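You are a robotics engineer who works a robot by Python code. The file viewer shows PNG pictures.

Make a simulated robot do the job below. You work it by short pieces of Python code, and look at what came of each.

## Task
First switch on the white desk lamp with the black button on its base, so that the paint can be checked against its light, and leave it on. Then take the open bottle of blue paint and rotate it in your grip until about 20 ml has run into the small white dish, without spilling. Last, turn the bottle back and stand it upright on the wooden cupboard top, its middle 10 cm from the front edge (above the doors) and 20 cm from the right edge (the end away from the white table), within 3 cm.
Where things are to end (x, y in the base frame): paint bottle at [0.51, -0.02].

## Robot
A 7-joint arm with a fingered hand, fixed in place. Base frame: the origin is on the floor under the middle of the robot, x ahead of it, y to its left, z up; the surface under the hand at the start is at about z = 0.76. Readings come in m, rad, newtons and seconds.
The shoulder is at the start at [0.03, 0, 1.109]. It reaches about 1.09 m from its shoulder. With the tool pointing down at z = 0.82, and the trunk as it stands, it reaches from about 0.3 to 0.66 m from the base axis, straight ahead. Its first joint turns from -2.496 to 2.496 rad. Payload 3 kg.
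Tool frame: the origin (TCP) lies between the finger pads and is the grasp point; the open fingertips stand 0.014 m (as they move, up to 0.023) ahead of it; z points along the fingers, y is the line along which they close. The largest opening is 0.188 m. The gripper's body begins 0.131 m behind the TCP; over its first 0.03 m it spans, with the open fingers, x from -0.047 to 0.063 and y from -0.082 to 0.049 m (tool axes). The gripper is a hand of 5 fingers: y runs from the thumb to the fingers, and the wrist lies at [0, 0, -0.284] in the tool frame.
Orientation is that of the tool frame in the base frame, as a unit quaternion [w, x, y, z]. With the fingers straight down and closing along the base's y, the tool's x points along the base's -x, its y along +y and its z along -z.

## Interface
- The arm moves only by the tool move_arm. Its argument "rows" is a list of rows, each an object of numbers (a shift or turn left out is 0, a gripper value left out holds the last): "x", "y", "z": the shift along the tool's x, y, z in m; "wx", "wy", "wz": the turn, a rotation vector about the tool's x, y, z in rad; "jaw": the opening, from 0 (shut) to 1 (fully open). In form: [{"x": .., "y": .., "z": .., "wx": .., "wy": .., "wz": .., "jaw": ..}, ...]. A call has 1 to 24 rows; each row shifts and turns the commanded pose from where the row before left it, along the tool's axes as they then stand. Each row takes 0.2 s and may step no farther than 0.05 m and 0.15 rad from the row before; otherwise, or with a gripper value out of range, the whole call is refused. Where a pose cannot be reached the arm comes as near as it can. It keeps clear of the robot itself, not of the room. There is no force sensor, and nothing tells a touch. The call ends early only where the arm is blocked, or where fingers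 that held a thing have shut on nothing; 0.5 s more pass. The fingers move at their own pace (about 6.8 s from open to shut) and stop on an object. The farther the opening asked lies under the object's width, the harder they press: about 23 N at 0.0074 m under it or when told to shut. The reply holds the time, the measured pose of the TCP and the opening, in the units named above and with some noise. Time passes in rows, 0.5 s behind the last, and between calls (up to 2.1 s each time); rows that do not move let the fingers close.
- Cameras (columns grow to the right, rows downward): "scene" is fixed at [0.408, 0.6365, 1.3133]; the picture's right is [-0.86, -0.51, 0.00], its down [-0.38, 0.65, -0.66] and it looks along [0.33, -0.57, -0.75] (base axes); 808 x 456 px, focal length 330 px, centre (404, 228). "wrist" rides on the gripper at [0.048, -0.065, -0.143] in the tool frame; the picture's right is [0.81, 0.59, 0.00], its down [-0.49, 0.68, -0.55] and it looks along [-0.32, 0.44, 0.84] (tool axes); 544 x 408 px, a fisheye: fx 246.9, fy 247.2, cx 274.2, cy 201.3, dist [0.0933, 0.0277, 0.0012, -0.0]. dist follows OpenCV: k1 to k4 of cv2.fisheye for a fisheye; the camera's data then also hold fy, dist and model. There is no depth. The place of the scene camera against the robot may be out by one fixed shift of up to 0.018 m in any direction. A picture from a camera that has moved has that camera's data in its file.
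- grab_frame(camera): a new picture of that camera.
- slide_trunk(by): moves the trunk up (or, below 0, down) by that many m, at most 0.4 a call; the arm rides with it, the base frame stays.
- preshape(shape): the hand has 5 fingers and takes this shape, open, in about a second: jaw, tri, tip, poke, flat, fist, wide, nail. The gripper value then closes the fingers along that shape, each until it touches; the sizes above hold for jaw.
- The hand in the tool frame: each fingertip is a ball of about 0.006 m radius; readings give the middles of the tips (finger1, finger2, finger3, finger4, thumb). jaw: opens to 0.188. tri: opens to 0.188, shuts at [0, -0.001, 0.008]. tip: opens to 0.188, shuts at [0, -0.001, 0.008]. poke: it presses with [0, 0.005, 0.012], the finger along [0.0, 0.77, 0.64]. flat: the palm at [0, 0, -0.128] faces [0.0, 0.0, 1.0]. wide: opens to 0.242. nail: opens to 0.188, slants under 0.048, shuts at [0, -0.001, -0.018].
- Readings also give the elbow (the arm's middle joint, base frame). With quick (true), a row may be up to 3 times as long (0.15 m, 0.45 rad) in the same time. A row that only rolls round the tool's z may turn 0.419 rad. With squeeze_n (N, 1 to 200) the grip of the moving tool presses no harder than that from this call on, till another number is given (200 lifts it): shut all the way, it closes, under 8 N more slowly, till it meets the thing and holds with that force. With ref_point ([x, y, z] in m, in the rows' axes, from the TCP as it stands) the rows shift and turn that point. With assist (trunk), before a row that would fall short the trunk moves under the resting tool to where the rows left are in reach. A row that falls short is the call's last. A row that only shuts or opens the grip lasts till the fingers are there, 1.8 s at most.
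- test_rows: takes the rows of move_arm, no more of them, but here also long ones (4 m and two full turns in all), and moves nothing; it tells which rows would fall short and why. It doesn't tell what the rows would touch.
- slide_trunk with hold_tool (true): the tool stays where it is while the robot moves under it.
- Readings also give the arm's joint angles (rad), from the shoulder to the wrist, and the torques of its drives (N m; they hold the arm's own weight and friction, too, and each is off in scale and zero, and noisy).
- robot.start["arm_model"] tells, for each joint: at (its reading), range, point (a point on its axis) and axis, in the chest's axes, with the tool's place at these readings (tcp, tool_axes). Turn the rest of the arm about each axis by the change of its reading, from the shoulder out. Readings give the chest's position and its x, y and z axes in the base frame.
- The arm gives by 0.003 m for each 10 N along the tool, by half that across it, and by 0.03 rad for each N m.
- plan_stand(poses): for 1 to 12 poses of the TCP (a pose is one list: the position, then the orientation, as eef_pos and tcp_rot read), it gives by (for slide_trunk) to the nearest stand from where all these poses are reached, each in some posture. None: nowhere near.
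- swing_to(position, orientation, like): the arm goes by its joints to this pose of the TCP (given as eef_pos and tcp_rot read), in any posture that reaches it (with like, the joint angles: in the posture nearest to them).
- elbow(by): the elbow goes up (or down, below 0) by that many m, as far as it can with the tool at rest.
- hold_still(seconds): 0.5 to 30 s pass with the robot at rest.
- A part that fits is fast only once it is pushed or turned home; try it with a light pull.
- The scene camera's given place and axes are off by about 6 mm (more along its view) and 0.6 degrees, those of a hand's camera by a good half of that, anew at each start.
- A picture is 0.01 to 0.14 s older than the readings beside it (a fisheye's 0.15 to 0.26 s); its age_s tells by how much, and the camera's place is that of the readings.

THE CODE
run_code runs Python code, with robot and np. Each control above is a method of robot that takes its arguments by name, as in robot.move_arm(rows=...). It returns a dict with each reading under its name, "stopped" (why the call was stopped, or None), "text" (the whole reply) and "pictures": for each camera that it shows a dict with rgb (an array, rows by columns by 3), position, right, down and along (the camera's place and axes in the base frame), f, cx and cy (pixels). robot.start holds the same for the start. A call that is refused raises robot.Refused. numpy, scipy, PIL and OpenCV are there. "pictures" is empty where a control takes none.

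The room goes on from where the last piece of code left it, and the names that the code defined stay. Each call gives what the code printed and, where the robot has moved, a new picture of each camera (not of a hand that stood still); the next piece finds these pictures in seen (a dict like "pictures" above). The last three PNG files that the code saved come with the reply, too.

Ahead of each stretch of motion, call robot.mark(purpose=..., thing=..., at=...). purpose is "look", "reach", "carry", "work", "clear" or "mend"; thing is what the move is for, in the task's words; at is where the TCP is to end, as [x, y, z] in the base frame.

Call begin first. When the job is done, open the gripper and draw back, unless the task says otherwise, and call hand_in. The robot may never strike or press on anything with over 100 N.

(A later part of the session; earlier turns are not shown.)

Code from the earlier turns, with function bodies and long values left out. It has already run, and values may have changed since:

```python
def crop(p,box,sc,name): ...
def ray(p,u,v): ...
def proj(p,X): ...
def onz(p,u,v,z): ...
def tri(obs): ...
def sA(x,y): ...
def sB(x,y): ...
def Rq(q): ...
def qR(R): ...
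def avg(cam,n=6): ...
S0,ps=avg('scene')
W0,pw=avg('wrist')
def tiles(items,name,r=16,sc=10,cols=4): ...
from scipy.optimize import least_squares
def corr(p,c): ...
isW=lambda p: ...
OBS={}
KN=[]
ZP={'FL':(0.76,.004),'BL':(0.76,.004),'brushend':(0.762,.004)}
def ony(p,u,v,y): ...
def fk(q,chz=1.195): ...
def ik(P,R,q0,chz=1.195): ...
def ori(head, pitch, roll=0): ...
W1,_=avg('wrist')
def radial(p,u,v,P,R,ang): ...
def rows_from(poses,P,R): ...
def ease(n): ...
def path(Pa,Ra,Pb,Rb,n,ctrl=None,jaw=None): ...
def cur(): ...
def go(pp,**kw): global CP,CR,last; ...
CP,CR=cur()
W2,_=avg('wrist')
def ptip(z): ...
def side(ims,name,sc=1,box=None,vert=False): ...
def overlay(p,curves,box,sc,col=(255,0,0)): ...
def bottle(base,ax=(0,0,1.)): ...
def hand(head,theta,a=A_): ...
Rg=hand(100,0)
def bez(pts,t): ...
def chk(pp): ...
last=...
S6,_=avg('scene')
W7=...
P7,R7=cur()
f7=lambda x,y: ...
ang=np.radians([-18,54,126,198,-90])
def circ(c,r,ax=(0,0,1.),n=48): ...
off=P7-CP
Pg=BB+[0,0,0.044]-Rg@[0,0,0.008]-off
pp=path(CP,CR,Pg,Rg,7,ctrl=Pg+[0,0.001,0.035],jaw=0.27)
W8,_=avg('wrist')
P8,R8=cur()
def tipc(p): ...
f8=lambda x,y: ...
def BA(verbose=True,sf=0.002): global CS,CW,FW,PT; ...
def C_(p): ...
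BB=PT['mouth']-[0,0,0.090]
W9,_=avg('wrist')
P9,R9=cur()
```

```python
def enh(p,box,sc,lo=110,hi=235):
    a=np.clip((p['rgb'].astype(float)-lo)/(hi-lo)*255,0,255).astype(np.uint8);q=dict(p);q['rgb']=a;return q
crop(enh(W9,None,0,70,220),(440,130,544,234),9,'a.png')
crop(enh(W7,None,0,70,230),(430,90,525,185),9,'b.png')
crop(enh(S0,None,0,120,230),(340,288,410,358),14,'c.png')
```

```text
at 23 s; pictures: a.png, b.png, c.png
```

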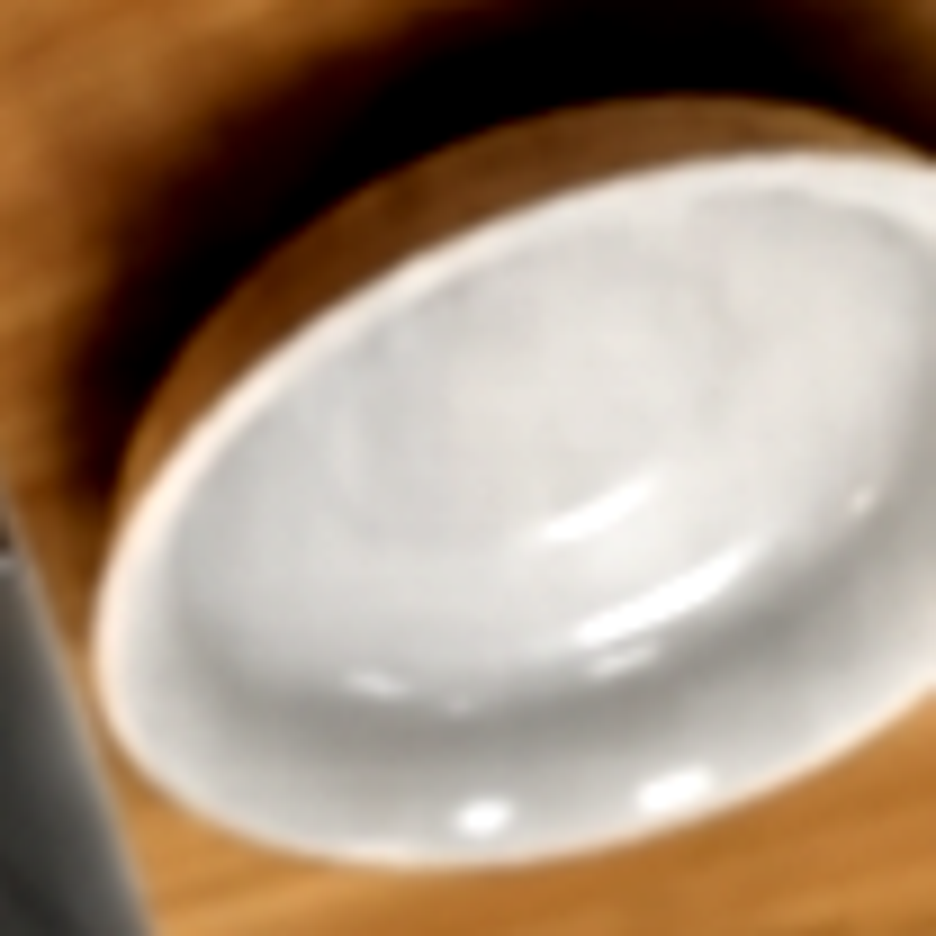

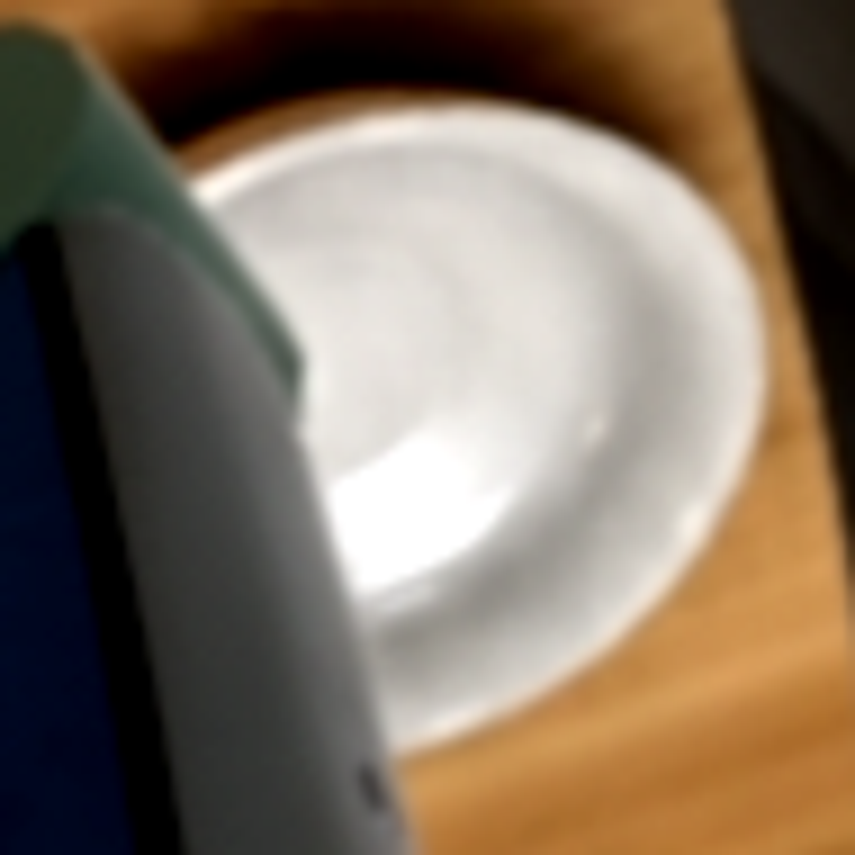

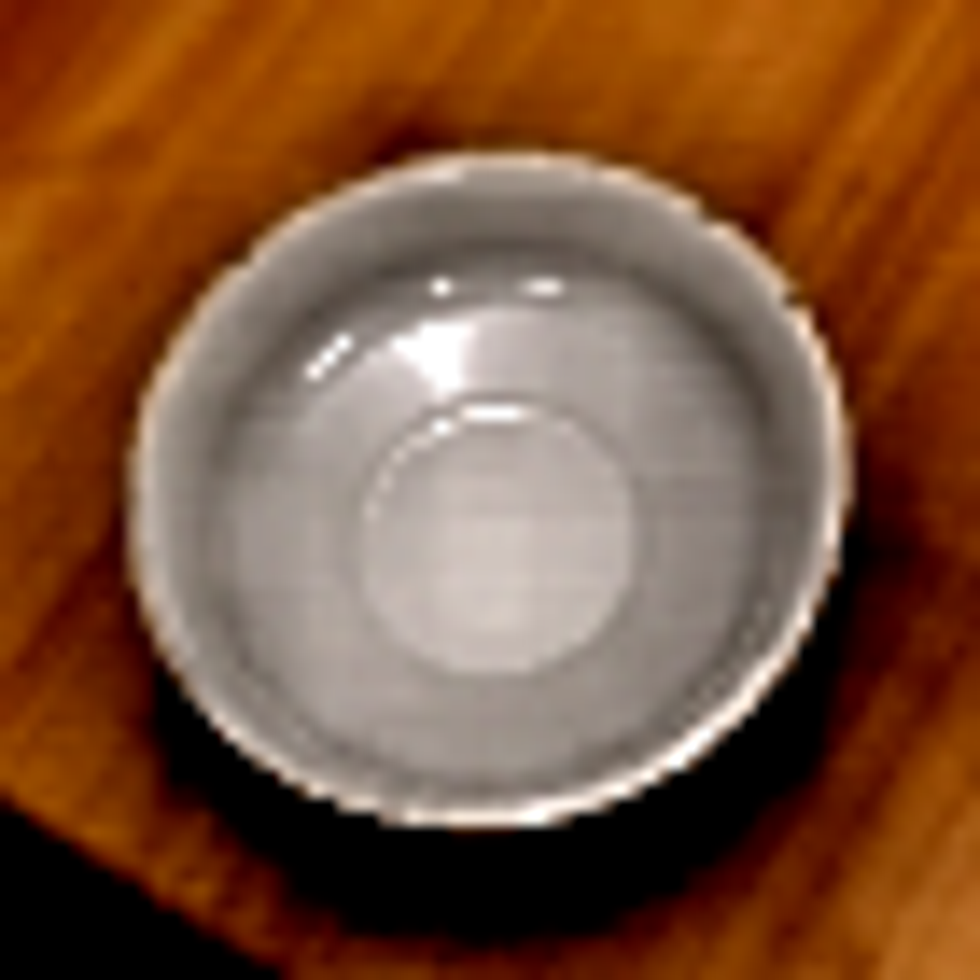

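```python
g9=lambda L:[(W9,440+x/9-.5,130+y/9-.5) for x,y in L]
g7=lambda L:[(W7,430+x/9-.5,90+y/9-.5) for x,y in L]
g0=lambda L:[(S0,340+x/14-.5,288+y/14-.5) for x,y in L]
def fitc(obs,x0,fixxy=None):
    def un(x): return x if fixxy is None else np.array([fixxy[0],fixxy[1],x[0],x[1]])
    RS=[ray(C_(p),u,v) for p,u,v in obs]
    def r(x):
        x=un(x);return [np.linalg.norm((o+d*(x[2]-o[2])/d[2])[:2]-x[:2])-x[3] for o,d in RS]
    o=least_squares(r,x0 if fixxy is None else x0[2:],x_scale=0.001);return un(o.x),round(float(np.sqrt(np.mean(o.fun**2))),5)
rim0=g0([(500,150),(700,205),(820,335),(853,470),(800,650),(650,795),(480,830),(300,785),(170,650),(130,500),(180,340),(320,203)])
rim9=g9([(92,650),(130,775),(300,855),(450,868),(700,822),(900,705),(800,152),(600,178),(400,262),(200,418),(120,540)])
rim7=g7([(450,100),(300,135),(650,150),(745,255),(767,370),(720,525),(600,655),(430,742)])
RIM,e=fitc(rim0+rim9+rim7,[0.563,0.453,0.785,0.045]);print(RIM,e)
fl0=g0([(497,403),(600,440),(637,535),(590,645),(495,678),(395,635),(360,545),(400,445)])
print('flat',fitc(fl0,[0.563,0.453,0.77,0.018],RIM[:2]))
print('flat',fitc(fl0+g9([(715,340),(690,430),(600,512),(430,550),(345,480),(355,400)])+g7([(470,320),(430,420),(340,482),(420,245)]),[0.563,0.453,0.77,0.018]))
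kn0=g0([(500,300),(680,360),(745,520),(680,700),(490,768),(300,690),(245,540),(330,370)])
print('ring',fitc(kn0,[0.563,0.453,0.77,0.03],RIM[:2]))
print('ring',fitc(kn0+g9([(900,350),(840,470),(700,595),(450,675),(260,630)])+g7([(590,330),(520,490),(370,590)]),[0.563,0.453,0.77,0.03]))
dk0=g0([(500,250),(690,320),(778,480),(720,690),(490,788),(280,700),(215,520),(310,325)])
print('dark',fitc(dk0,[0.563,0.453,0.77,0.03],RIM[:2]))
print('dark',fitc(dk0+g9([(800,610),(600,705),(400,738),(230,690)])+g7([(655,340),(560,530),(400,640)]),[0.563,0.453,0.77,0.03]))
```

```text
[0.5637 0.453  0.788  0.0422] 0.00125
flat (array([0.5637, 0.453 , 0.7691, 0.0171]), 0.00038)
flat (array([0.5639, 0.4532, 0.77  , 0.0171]), 0.00076)
ring (array([0.5637, 0.453 , 0.7718, 0.0298]), 0.00045)
ring (array([0.5635, 0.4534, 0.7743, 0.0299]), 0.00095)
dark (array([0.5637, 0.453 , 0.7764, 0.0336]), 0.00058)
dark (array([0.5631, 0.4536, 0.7792, 0.0338]), 0.00122)
at 23 s; pictures: none, as the robot has not moved
```

```python
zs=np.arange(0.002,0.090,0.0004)+.0002;gx=np.arange(-0.017,0.017,0.0002)+.0001
def rin(z): return np.interp(z,[0,0.068,0.073,0.080,0.090],[0.0155,0.0155,0.0135,0.0075,0.0075])
def Vret(th,head=0):
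    t=np.radians(th);Z,X=np.meshgrid(zs,gx,indexing='ij');w=2*np.sqrt(np.clip(rin(Z)**2-X**2,0,None))
    hgt=(Z-0.090)*np.cos(t)-(X-0.0075)*np.sin(t)
    return (w*(hgt<head)).sum()*0.0004*0.0002*1e6
print([(t,round(Vret(t),1)) for t in (0,30,40,45,50,55,60,65,70,72,74,76,78,80,82,84,86,88,90,95)])
tiles([(enh(S0,0,0,0,70),474.7,275.3),(enh(S6,0,0,0,70),474.7,275.3),(enh(W7,0,0,0,70),279,161),(enh(W9,0,0,0,70),261,234)],'a.png',r=18,sc=9)
bt=R9.T@[0,0,1.];mouthW=onz(C_(W9),200+308/5-.5,100+674/5-.5,0.852);print(mouthW)
mt=R9.T@(mouthW-P9);ht=hand(90,0).T@[0,-1.,0];ht-=bt*(ht@bt);ht/=np.linalg.norm(ht);lipt=mt+0.0085*ht
print(bt,mt,lipt)
DC=RIM[:2].copy()
def Hv(hd): return np.array([np.cos(np.radians(hd)),np.sin(np.radians(hd)),0])
def lippose(L,hd,th):
    R=hand(hd,th);return (np.array(L)-R@lipt,R)
ring=lambda r,z:np.stack([r*np.cos(ang),r*np.sin(ang),np.full(5,z)],1)
def lowest(P,R):
    b=np.concatenate(bottle(mt-0.09*bt,bt))@R.T+P
    f=np.concatenate([ring(0.021,0.008),ring(0.046,-0.016),ring(0.056,-0.063)])@R.T+P
    return round(b[:,2].min(),4),round(f[:,2].min()-0.008,4)
for hd in (50,65,80):
  for th,zl in ((45,0.868),(50,0.865),(55,0.86),(60,0.853),(70,0.84),(80,0.826),(90,0.818)):
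    P,R=lippose([*(DC+0.004*Hv(hd)[:2]),zl],hd,th)
    print(hd,th,lowest(P,R),robot.plan_stand(poses=[P.tolist()+qR(R)])['text'])
```

```text
[(0, np.float64(57.4)), (30, np.float64(56.6)), (40, np.float64(56.2)), (45, np.float64(55.6)), (50, np.float64(54.8)), (55, np.float64(53.6)), (60, np.float64(51.9)), (65, np.float64(49.6)), (70, np.float64(46.1)), (72, np.float64(44.2)), (74, np.float64(41.7)), (76, np.float64(38.6)), (78, np.float64(34.9)), (80, np.float64(30.9)), (82, np.float64(26.8)), (84, np.float64(22.7)), (86, np.float64(18.7)), (88, np.float64(14.8)), (90, np.float64(10.8)), (95, np.float64(3.5))]
[0.4486 0.3324 0.852 ]
[-0.3547  0.1186 -0.9274] [-0.0151  0.0055 -0.0343] [-0.0226  0.0079 -0.0311]
50 45 (np.float64(0.7994), np.float64(0.8267)) by: 0.0
50 50 (np.float64(0.8016), np.float64(0.8257)) by: 0.0
50 55 (np.float64(0.8024), np.float64(0.823)) by: 0.0
50 60 (np.float64(0.8016), np.float64(0.8185)) by: 0.0
50 70 (np.float64(0.802), np.float64(0.811)) by: 0.0
50 80 (np.float64(0.8026), np.float64(0.7987)) by: 0.0
50 90 (np.float64(0.81), np.float64(0.792)) by: 0.0
65 45 (np.float64(0.7994), np.float64(0.8267)) by: 0.0
65 50 (np.float64(0.8016), np.float64(0.8257)) by: 0.0
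65 55 (np.float64(0.8024), np.float64(0.823)) by: 0.0
65 60 (np.float64(0.8016), np.float64(0.8185)) by: 0.0
65 70 (np.float64(0.802), np.float64(0.811)) by: 0.0
65 80 (np.float64(0.8026), np.float64(0.7987)) by: 0.0
65 90 (np.float64(0.81), np.float64(0.792)) by: 0.0
80 45 (np.float64(0.7994), np.float64(0.8267)) by: 0.1
80 50 (np.float64(0.8016), np.float64(0.8257)) by: 0.0
80 55 (np.float64(0.8024), np.float64(0.823)) by: 0.0
80 60 (np.float64(0.8016), np.float64(0.8185)) by: 0.0
80 70 (np.float64(0.802), np.float64(0.811)) by: 0.0
80 80 (np.float64(0.8026), np.float64(0.7987)) by: 0.0
80 90 (np.float64(0.81), np.float64(0.792)) by: 0.0
at 23 s; pictures: scene, wrist, a.png
```

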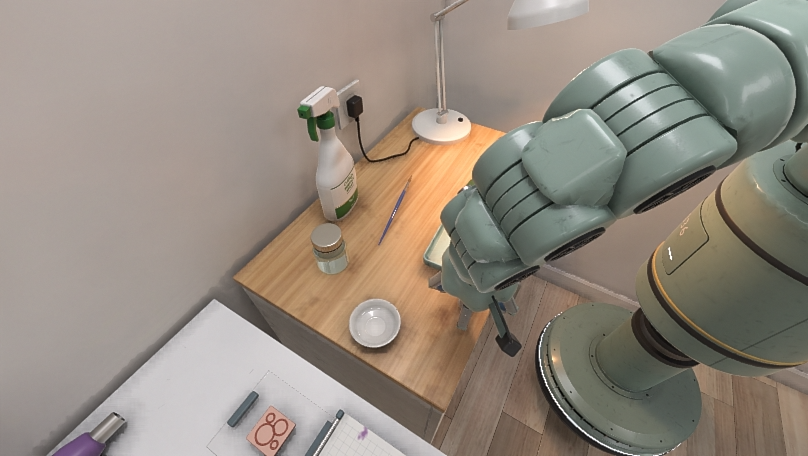

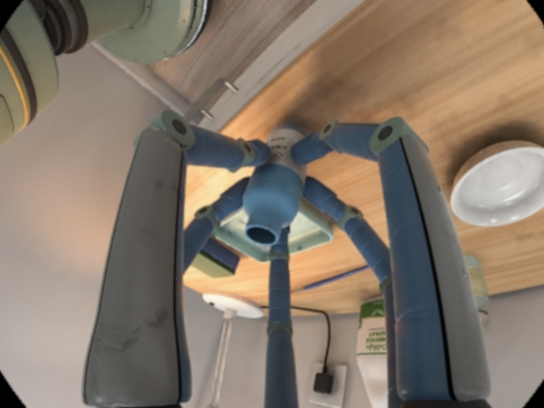

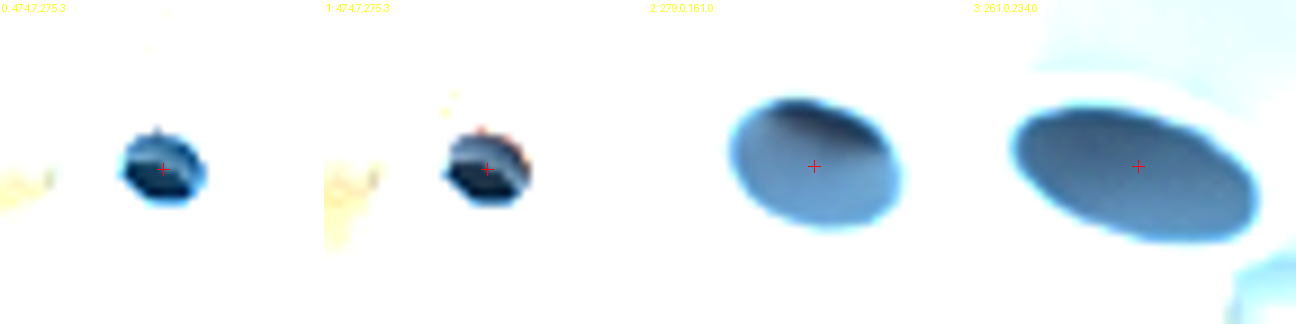

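```python
HD=58
L0=CP+CR@lipt
L1=np.array([*(DC+0.004*Hv(HD)[:2]),0.873])
n=18;pp=[]
for t in ease(n):
    a=np.clip((t-0.1)/0.9,0,1)
    pp.append(lippose(bez([L0,L0+[0,0,0.05],L1+[-0.04,-0.04,0.018],L1],t),100+(HD-100)*a,45*a))
if chk(pp):
    robot.mark(purpose='carry',thing='open bottle of blue paint',at=pp[-1][0].tolist())
    go(pp)
    Sa,_=avg('scene');Wa,_=avg('wrist')
    def held(): 
        P,R=cur();return [c@R.T+P for c in bottle(mt-0.09*bt,bt)]
    side([overlay(Wa,held(),(200,100,350,260),5),overlay(Sa,held(),(300,240,450,400),5)],'a.png')
```

```text
n 18 max turn 0.08497331240699188 max step 0.018505448532142962
every row is in reach
fingertips at the last pose, as now bent (base frame): [[0.596, 0.504, 0.854], [0.603, 0.483, 0.848], [0.588, 0.469, 0.838], [0.567, 0.481, 0.838], [0.572, 0.503, 0.848]]
time: 26.8
eef_pos: [0.585, 0.4851, 0.8512]
tcp_rot: [-0.122, 0.921, 0.335, 0.158]
grip_width: 0.0288
shape: jaw
fingertips: [[0.0189, -0.0056, 0.0073], [0.0107, 0.0153, 0.0069], [-0.0127, 0.0162, 0.0064], [-0.0185, -0.0061, 0.0073], [0.0004, -0.0199, 0.007]]
joint angles: [-0.899, 0.433, 0.171, 0.105, 0.094, 0.351, 1.393]
joint torques: [-0.59, -19.19, -2.06, -6.53, 0.44, -0.61, 0.07]
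elbow: [0.3594, 0.2686, 1.2042]
joints allow a turn about the tool's z of: [1.571, -4.712]
trunk travel left (down, up): [-0.077, 0.413]
chest position: [-0.0003, 0.0002, 1.0554]
chest axes: [[1.0, 0.0, -0.0001], [0.0, 1.0, -0.0001], [0.0001, 0.0001, 1.0]]
err [ 0.0015 -0.0006 -0.0025] [-0.0008 -0.0021 -0.0009]
at 27 s; pictures: scene, wrist, a.png
```

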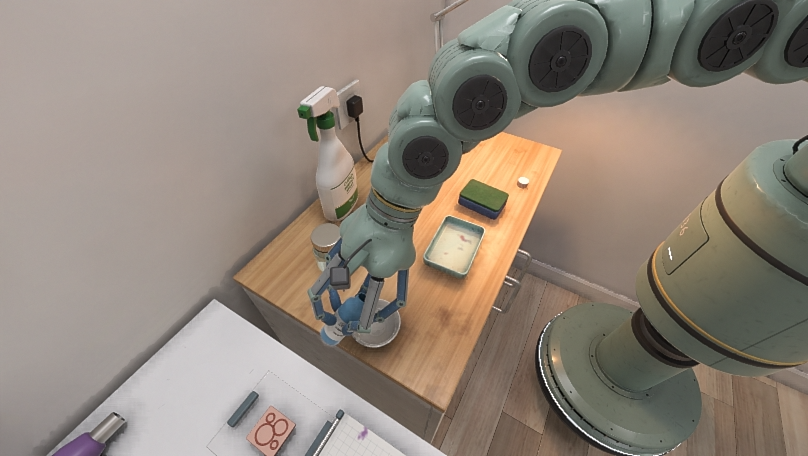

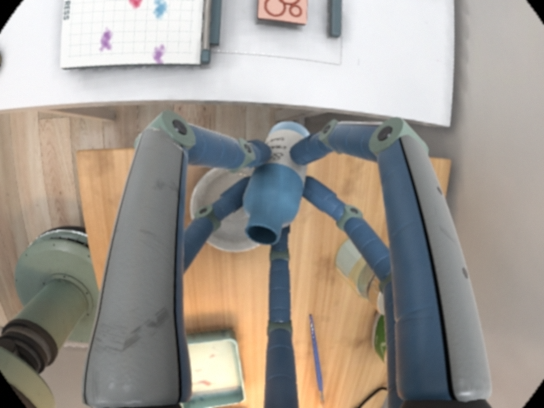

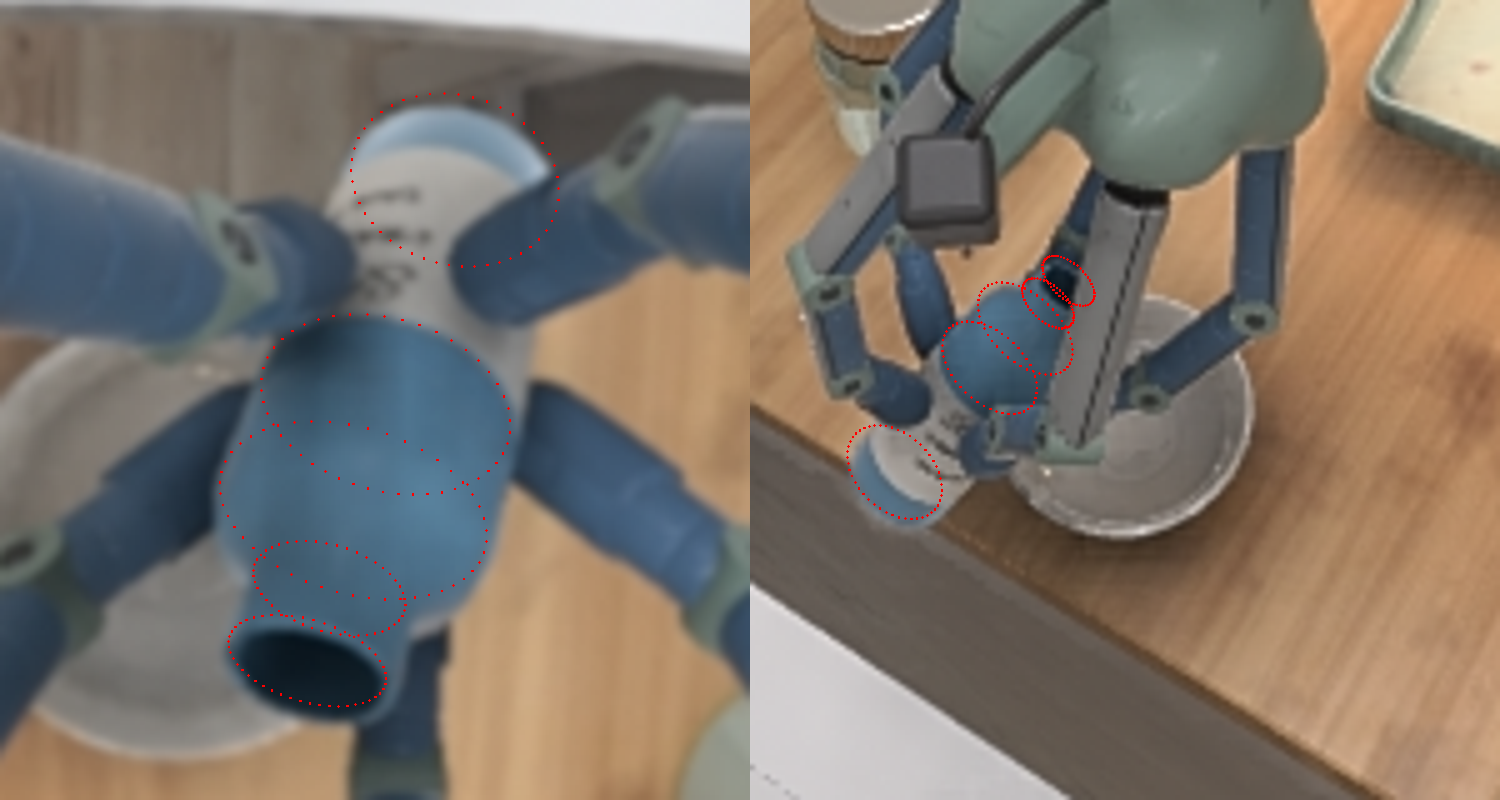

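```python
TH=45;LOG=[]
def zl(th): return float(np.interp(th,[45,55,60,70,76,80,85,90,100],[0.873,0.863,0.856,0.843,0.835,0.831,0.828,0.828,0.828]))
def pourpose(th): return lippose([*(DC+0.004*Hv(HD)[:2]),zl(th)],HD,th)
def tilt_now():
    P,R=cur();return np.degrees(np.arccos((R@bt)[2]))
def look(name='a.png',cs=None):
    global Sx,Wx
    Sx,_=avg('scene',4);Wx,_=avg('wrist',4);LOG.append((last['time'],tilt_now(),Sx,Wx))
    u,v=proj(C_(Wx),[*DC,0.79]).astype(int)
    side([overlay(Wx,cs or [],(u-64,v-64,u+64,v+64),6),overlay(Sx,cs or [],(322,270,418,366),8)],name)
def tilt_to(th,rate=2.0):
    global TH
    n=max(1,int(np.ceil(abs(th-TH)/rate)))
    pp=[pourpose(TH+(th-TH)*t) for t in ease(n)]
    robot.mark(purpose='work',thing='pour blue paint into the small white dish',at=pp[-1][0].tolist())
    go(pp);TH=th;print('tilt',tilt_now())
tilt_to(66,2.1);look()
```

```text
time: 29.4
eef_pos: [0.5865, 0.4906, 0.8397]
tcp_rot: [-0.23, 0.871, 0.317, 0.296]
grip_width: 0.0288
shape: jaw
fingertips: [[0.0189, -0.0056, 0.0073], [0.0107, 0.0153, 0.0069], [-0.0127, 0.0162, 0.0064], [-0.0185, -0.0061, 0.0073], [0.0004, -0.0199, 0.007]]
joint angles: [-1.148, 0.356, 0.468, 0.26, 0.469, 0.11, 0.63]
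joint torques: [0.47, -15.2, -5.12, -4.68, 0.52, -0.37, 0.15]
elbow: [0.3416, 0.2075, 1.1966]
joints allow a turn about the tool's z of: [2.793, -1.222]
trunk travel left (down, up): [-0.077, 0.413]
chest position: [-0.0003, 0.0, 1.0554]
chest axes: [[1.0, -0.0001, 0.0], [0.0001, 1.0, 0.0], [0.0, 0.0, 1.0]]
err [ 0.0005  0.001  -0.0028] [-0.0004 -0.0019 -0.0008]
tilt 66.00276785647532
at 30 s; pictures: scene, wrist, a.png
```

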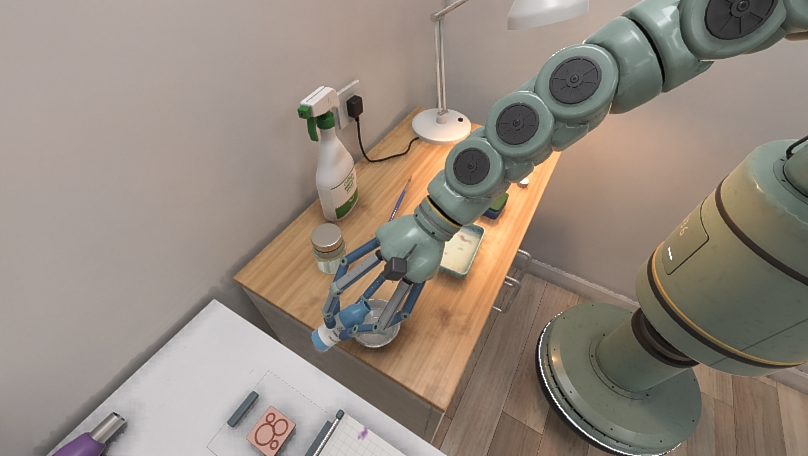

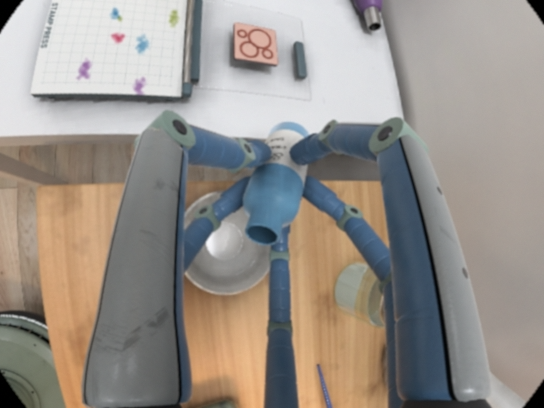

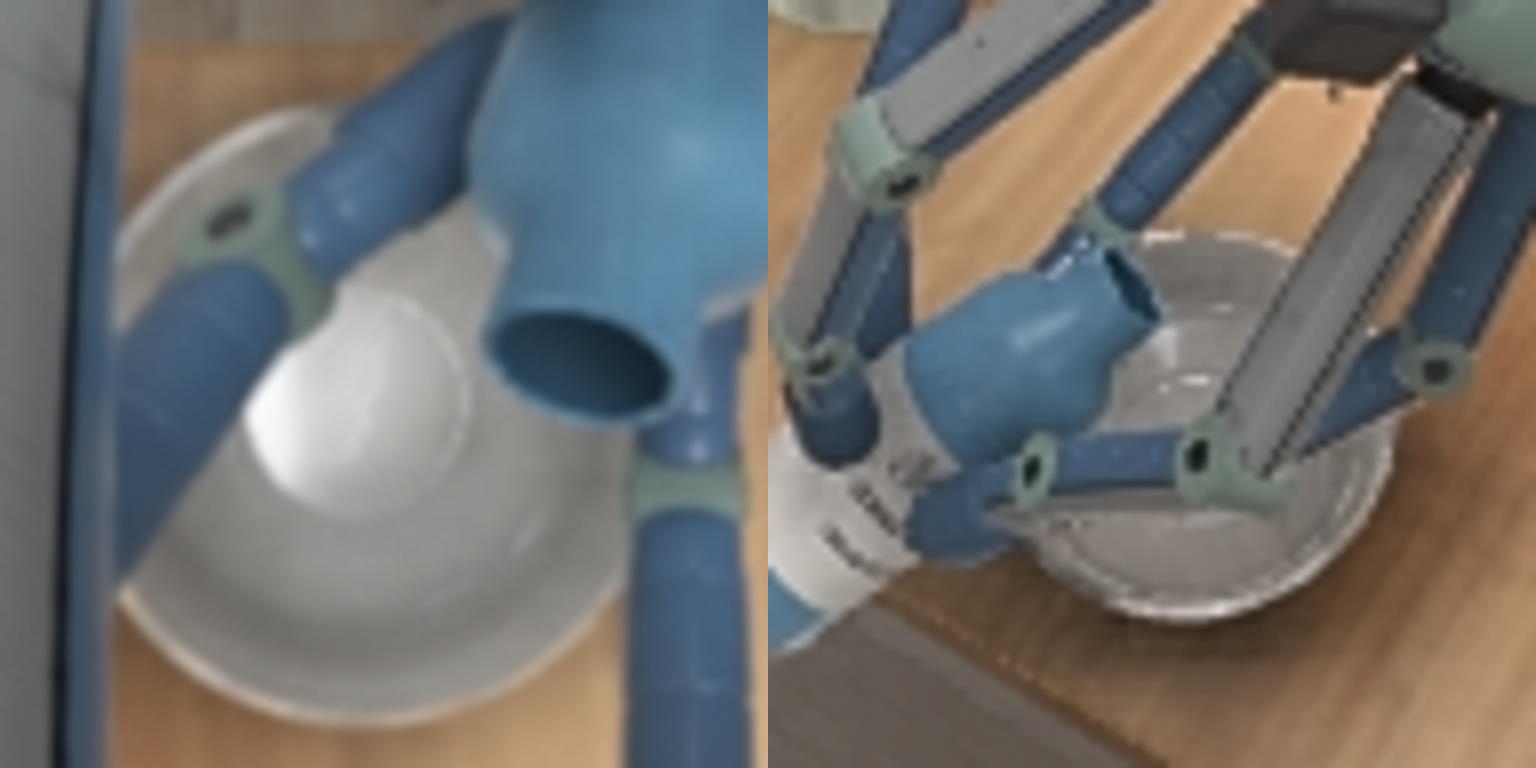

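```python
tilt_to(73,1.4);look()
```

```text
time: 31.0
eef_pos: [0.5867, 0.4887, 0.8363]
tcp_rot: [-0.264, 0.85, 0.305, 0.339]
grip_width: 0.0288
shape: jaw
fingertips: [[0.0189, -0.0056, 0.0073], [0.0107, 0.0153, 0.0069], [-0.0127, 0.0162, 0.0064], [-0.0185, -0.0061, 0.0073], [0.0004, -0.0199, 0.007]]
joint angles: [-1.349, 0.358, 0.641, 0.237, 0.805, 0.12, 0.152]
joint torques: [0.15, -12.44, -6.46, -4.6, 0.64, 0.34, 0.05]
elbow: [0.3234, 0.193, 1.1637]
joints allow a turn about the tool's z of: [3.665, -3.142]
trunk travel left (down, up): [-0.077, 0.413]
chest position: [0.0003, 0.0004, 1.054]
chest axes: [[1.0, 0.0, -0.0001], [0.0, 1.0, 0.0], [0.0001, 0.0, 1.0]]
err [ 0.0005 -0.0013 -0.0017] [-0.0004  0.003  -0.008 ]
tilt 72.85412011530205
at 31 s; pictures: scene, wrist, a.png
```

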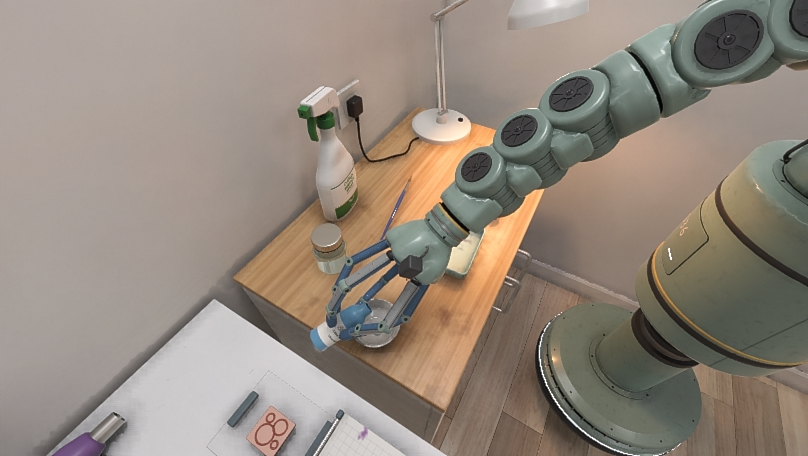

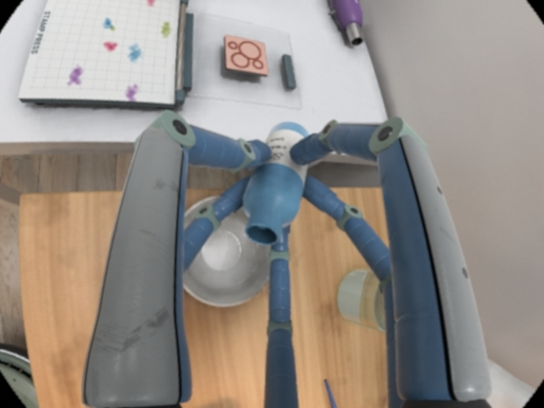

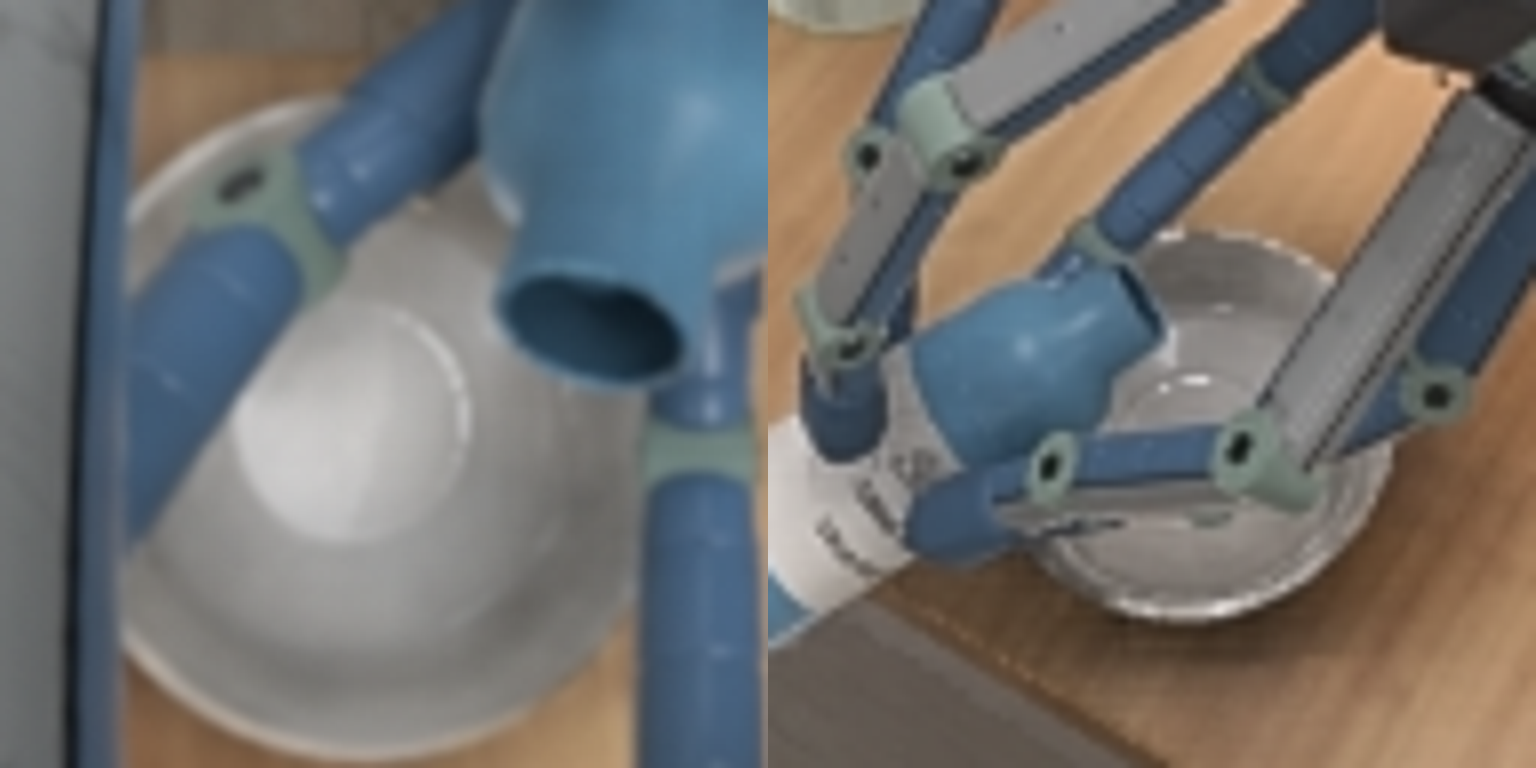

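```python
if chk([pourpose(t) for t in range(75,101,2)]):
    tilt_to(77,1.0);look()
```

```text
n 13 max turn 0.03490658503988672 max step 0.001369994972748315
every row is in reach
fingertips at the last pose, as now bent (base frame): [[0.591, 0.496, 0.861], [0.604, 0.484, 0.847], [0.596, 0.483, 0.825], [0.576, 0.495, 0.826], [0.573, 0.503, 0.847]]
time: 34.4
eef_pos: [0.5867, 0.4891, 0.8351]
tcp_rot: [-0.283, 0.834, 0.304, 0.363]
grip_width: 0.0288
shape: jaw
fingertips: [[0.0189, -0.0056, 0.0073], [0.0107, 0.0153, 0.0069], [-0.0127, 0.0162, 0.0064], [-0.0185, -0.0061, 0.0073], [0.0004, -0.0199, 0.007]]
joint angles: [-1.302, 0.36, 0.641, 0.264, 1.183, 0.122, -0.267]
joint torques: [0.02, -12.26, -5.83, -3.95, 0.72, 0.82, 0.02]
elbow: [0.3316, 0.1839, 1.1585]
joints allow a turn about the tool's z of: [3.84, -2.618]
trunk travel left (down, up): [-0.077, 0.413]
chest position: [0.0003, 0.0004, 1.054]
chest axes: [[1.0, 0.0, -0.0001], [0.0, 1.0, 0.0], [0.0001, 0.0, 1.0]]
err [ 0.0005 -0.0008 -0.0007] [-0.0034  0.0007  0.0003]
tilt 76.77946443143236
at 35 s; pictures: scene, wrist, a.png
```

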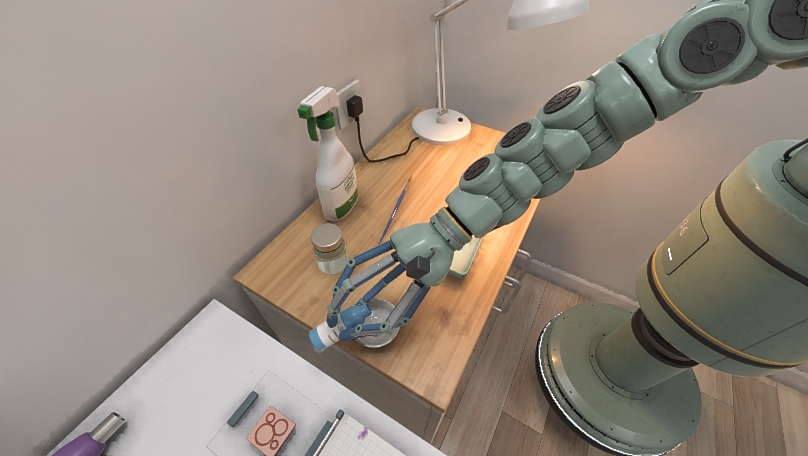

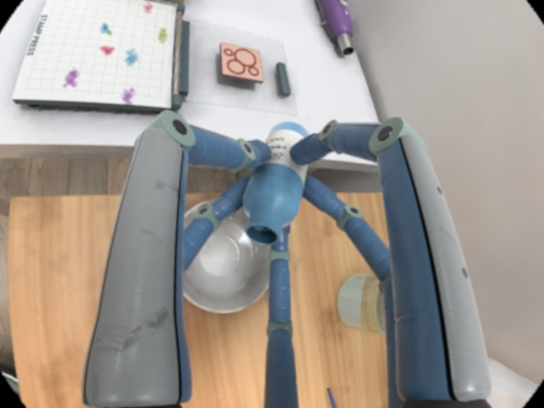

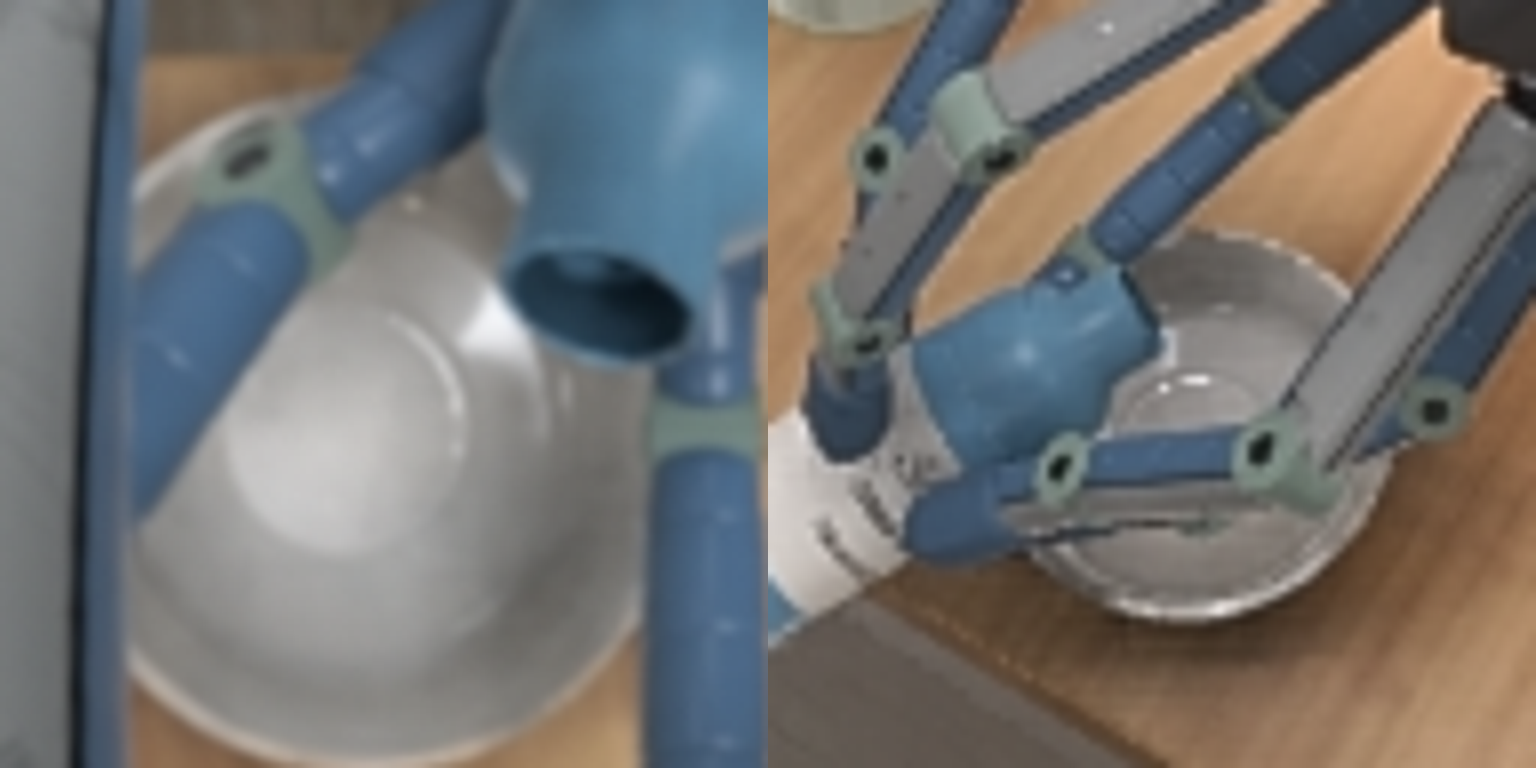

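```python
tilt_to(80,1.0);look()
tiles([(enh(l[3],0,0,0,150),261,234) for l in LOG],'b.png',r=20,sc=9)
```

```text
time: 35.7
eef_pos: [0.5869, 0.4907, 0.8339]
tcp_rot: [-0.297, 0.822, 0.299, 0.383]
grip_width: 0.0288
shape: jaw
fingertips: [[0.0189, -0.0056, 0.0073], [0.0107, 0.0153, 0.0069], [-0.0127, 0.0162, 0.0064], [-0.0185, -0.0061, 0.0073], [0.0004, -0.0199, 0.007]]
joint angles: [-1.269, 0.363, 0.641, 0.283, 1.436, 0.136, -0.545]
joint torques: [0.19, -12.78, -5.53, -3.79, 0.59, 1.21, 0.09]
elbow: [0.3348, 0.1753, 1.1524]
joints allow a turn about the tool's z of: [4.014, -2.443]
trunk travel left (down, up): [-0.077, 0.413]
chest position: [0.0002, 0.0004, 1.054]
chest axes: [[1.0, 0.0, 0.0], [0.0, 1.0, 0.0], [0.0, 0.0, 1.0]]
err [ 0.0008  0.0009 -0.0009] [-0.0018 -0.0023 -0.002 ]
tilt 79.94490445555651
at 36 s; pictures: scene, wrist, a.png, b.png
```

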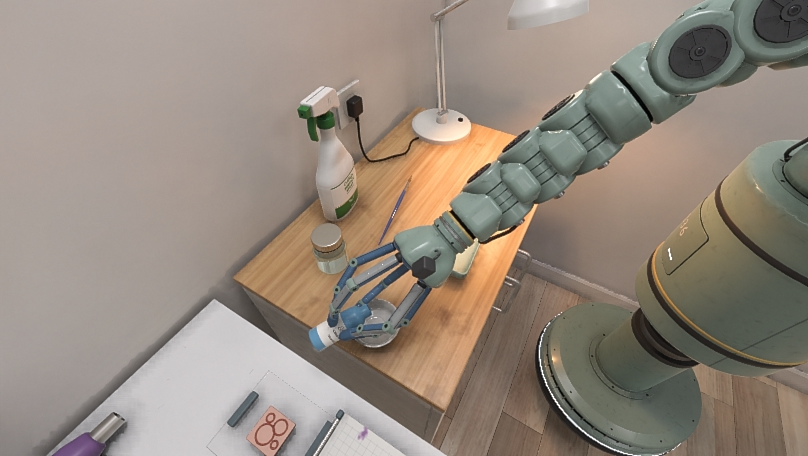

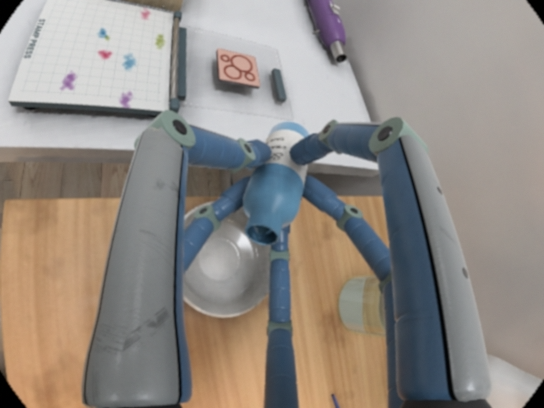

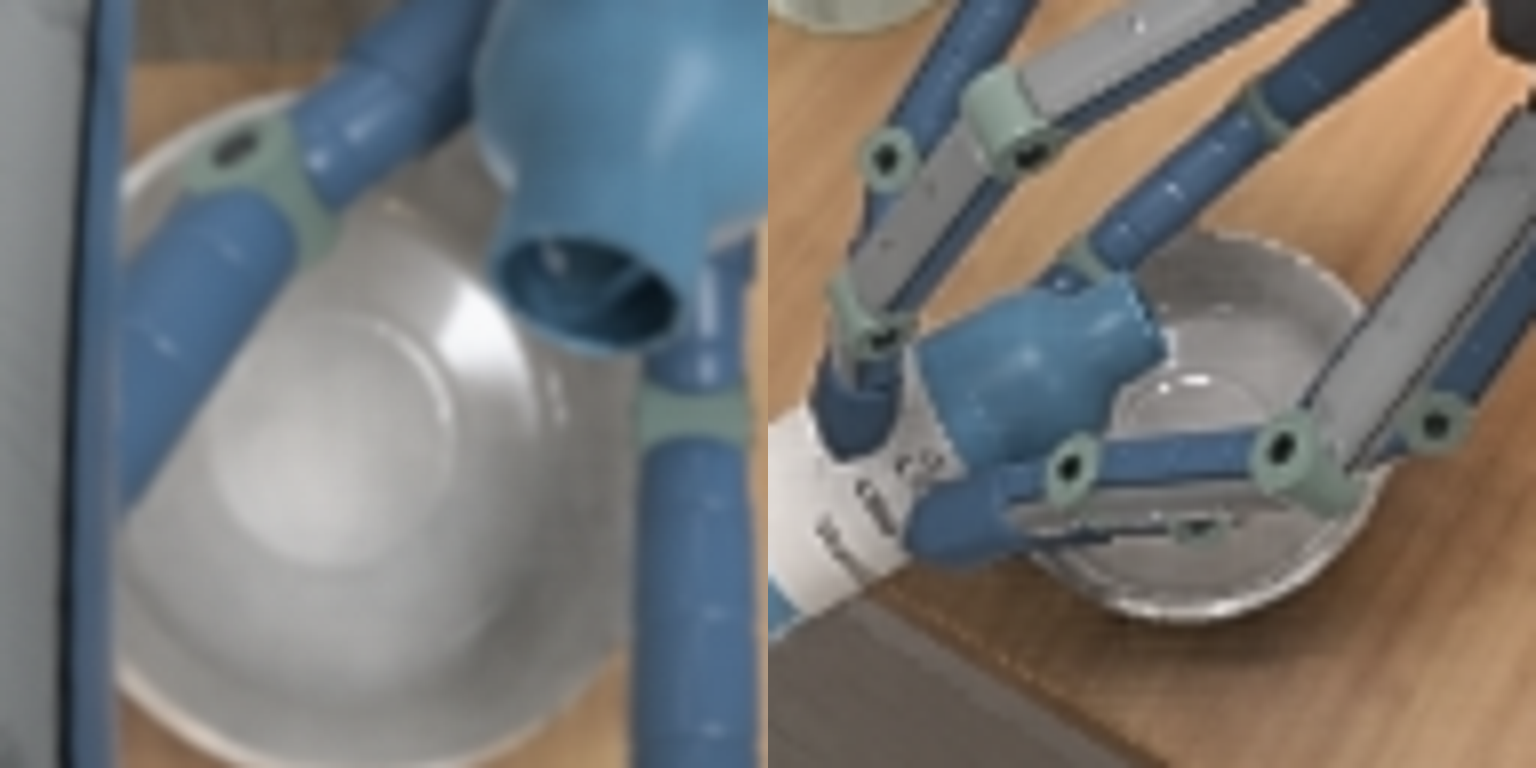

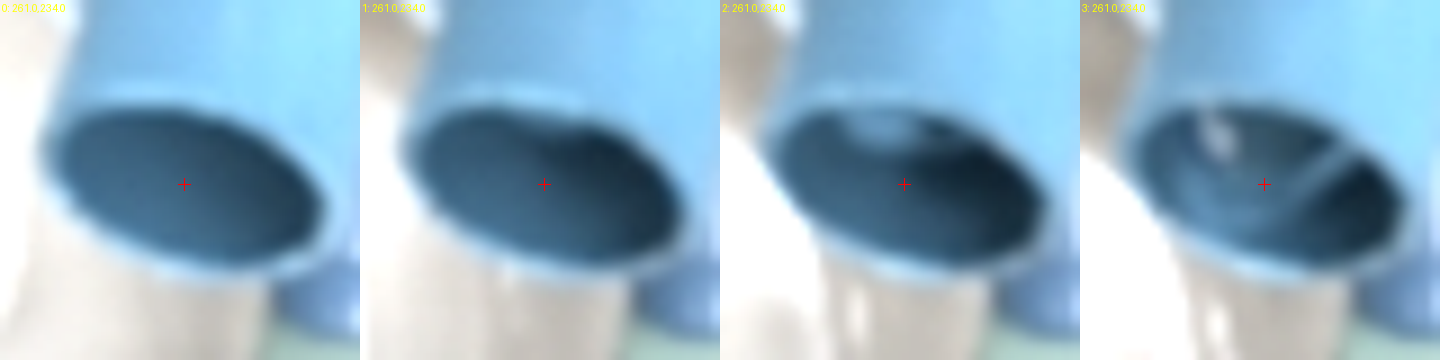

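```python
tilt_to(84,1.0);look()
```

```text
time: 37.0
eef_pos: [0.5856, 0.4881, 0.8338]
tcp_rot: [-0.318, 0.805, 0.293, 0.406]
grip_width: 0.0288
shape: jaw
fingertips: [[0.0189, -0.0056, 0.0073], [0.0107, 0.0153, 0.0069], [-0.0127, 0.0162, 0.0064], [-0.0185, -0.0061, 0.0073], [0.0004, -0.0199, 0.007]]
joint angles: [-1.225, 0.372, 0.641, 0.304, 1.651, 0.171, -0.791]
joint torques: [0.51, -12.49, -4.9, -3.38, 0.58, 1.27, 0.01]
elbow: [0.3367, 0.1649, 1.1393]
joints allow a turn about the tool's z of: [4.014, -2.094]
trunk travel left (down, up): [-0.077, 0.413]
chest position: [0.0002, 0.0005, 1.054]
chest axes: [[1.0, 0.0, 0.0], [0.0, 1.0, -0.0001], [0.0, 0.0001, 1.0]]
err [-0.0003 -0.0014 -0.0013] [0.002  0.     0.0007]
tilt 84.06039949272707
at 37 s; pictures: scene, wrist, a.png
```

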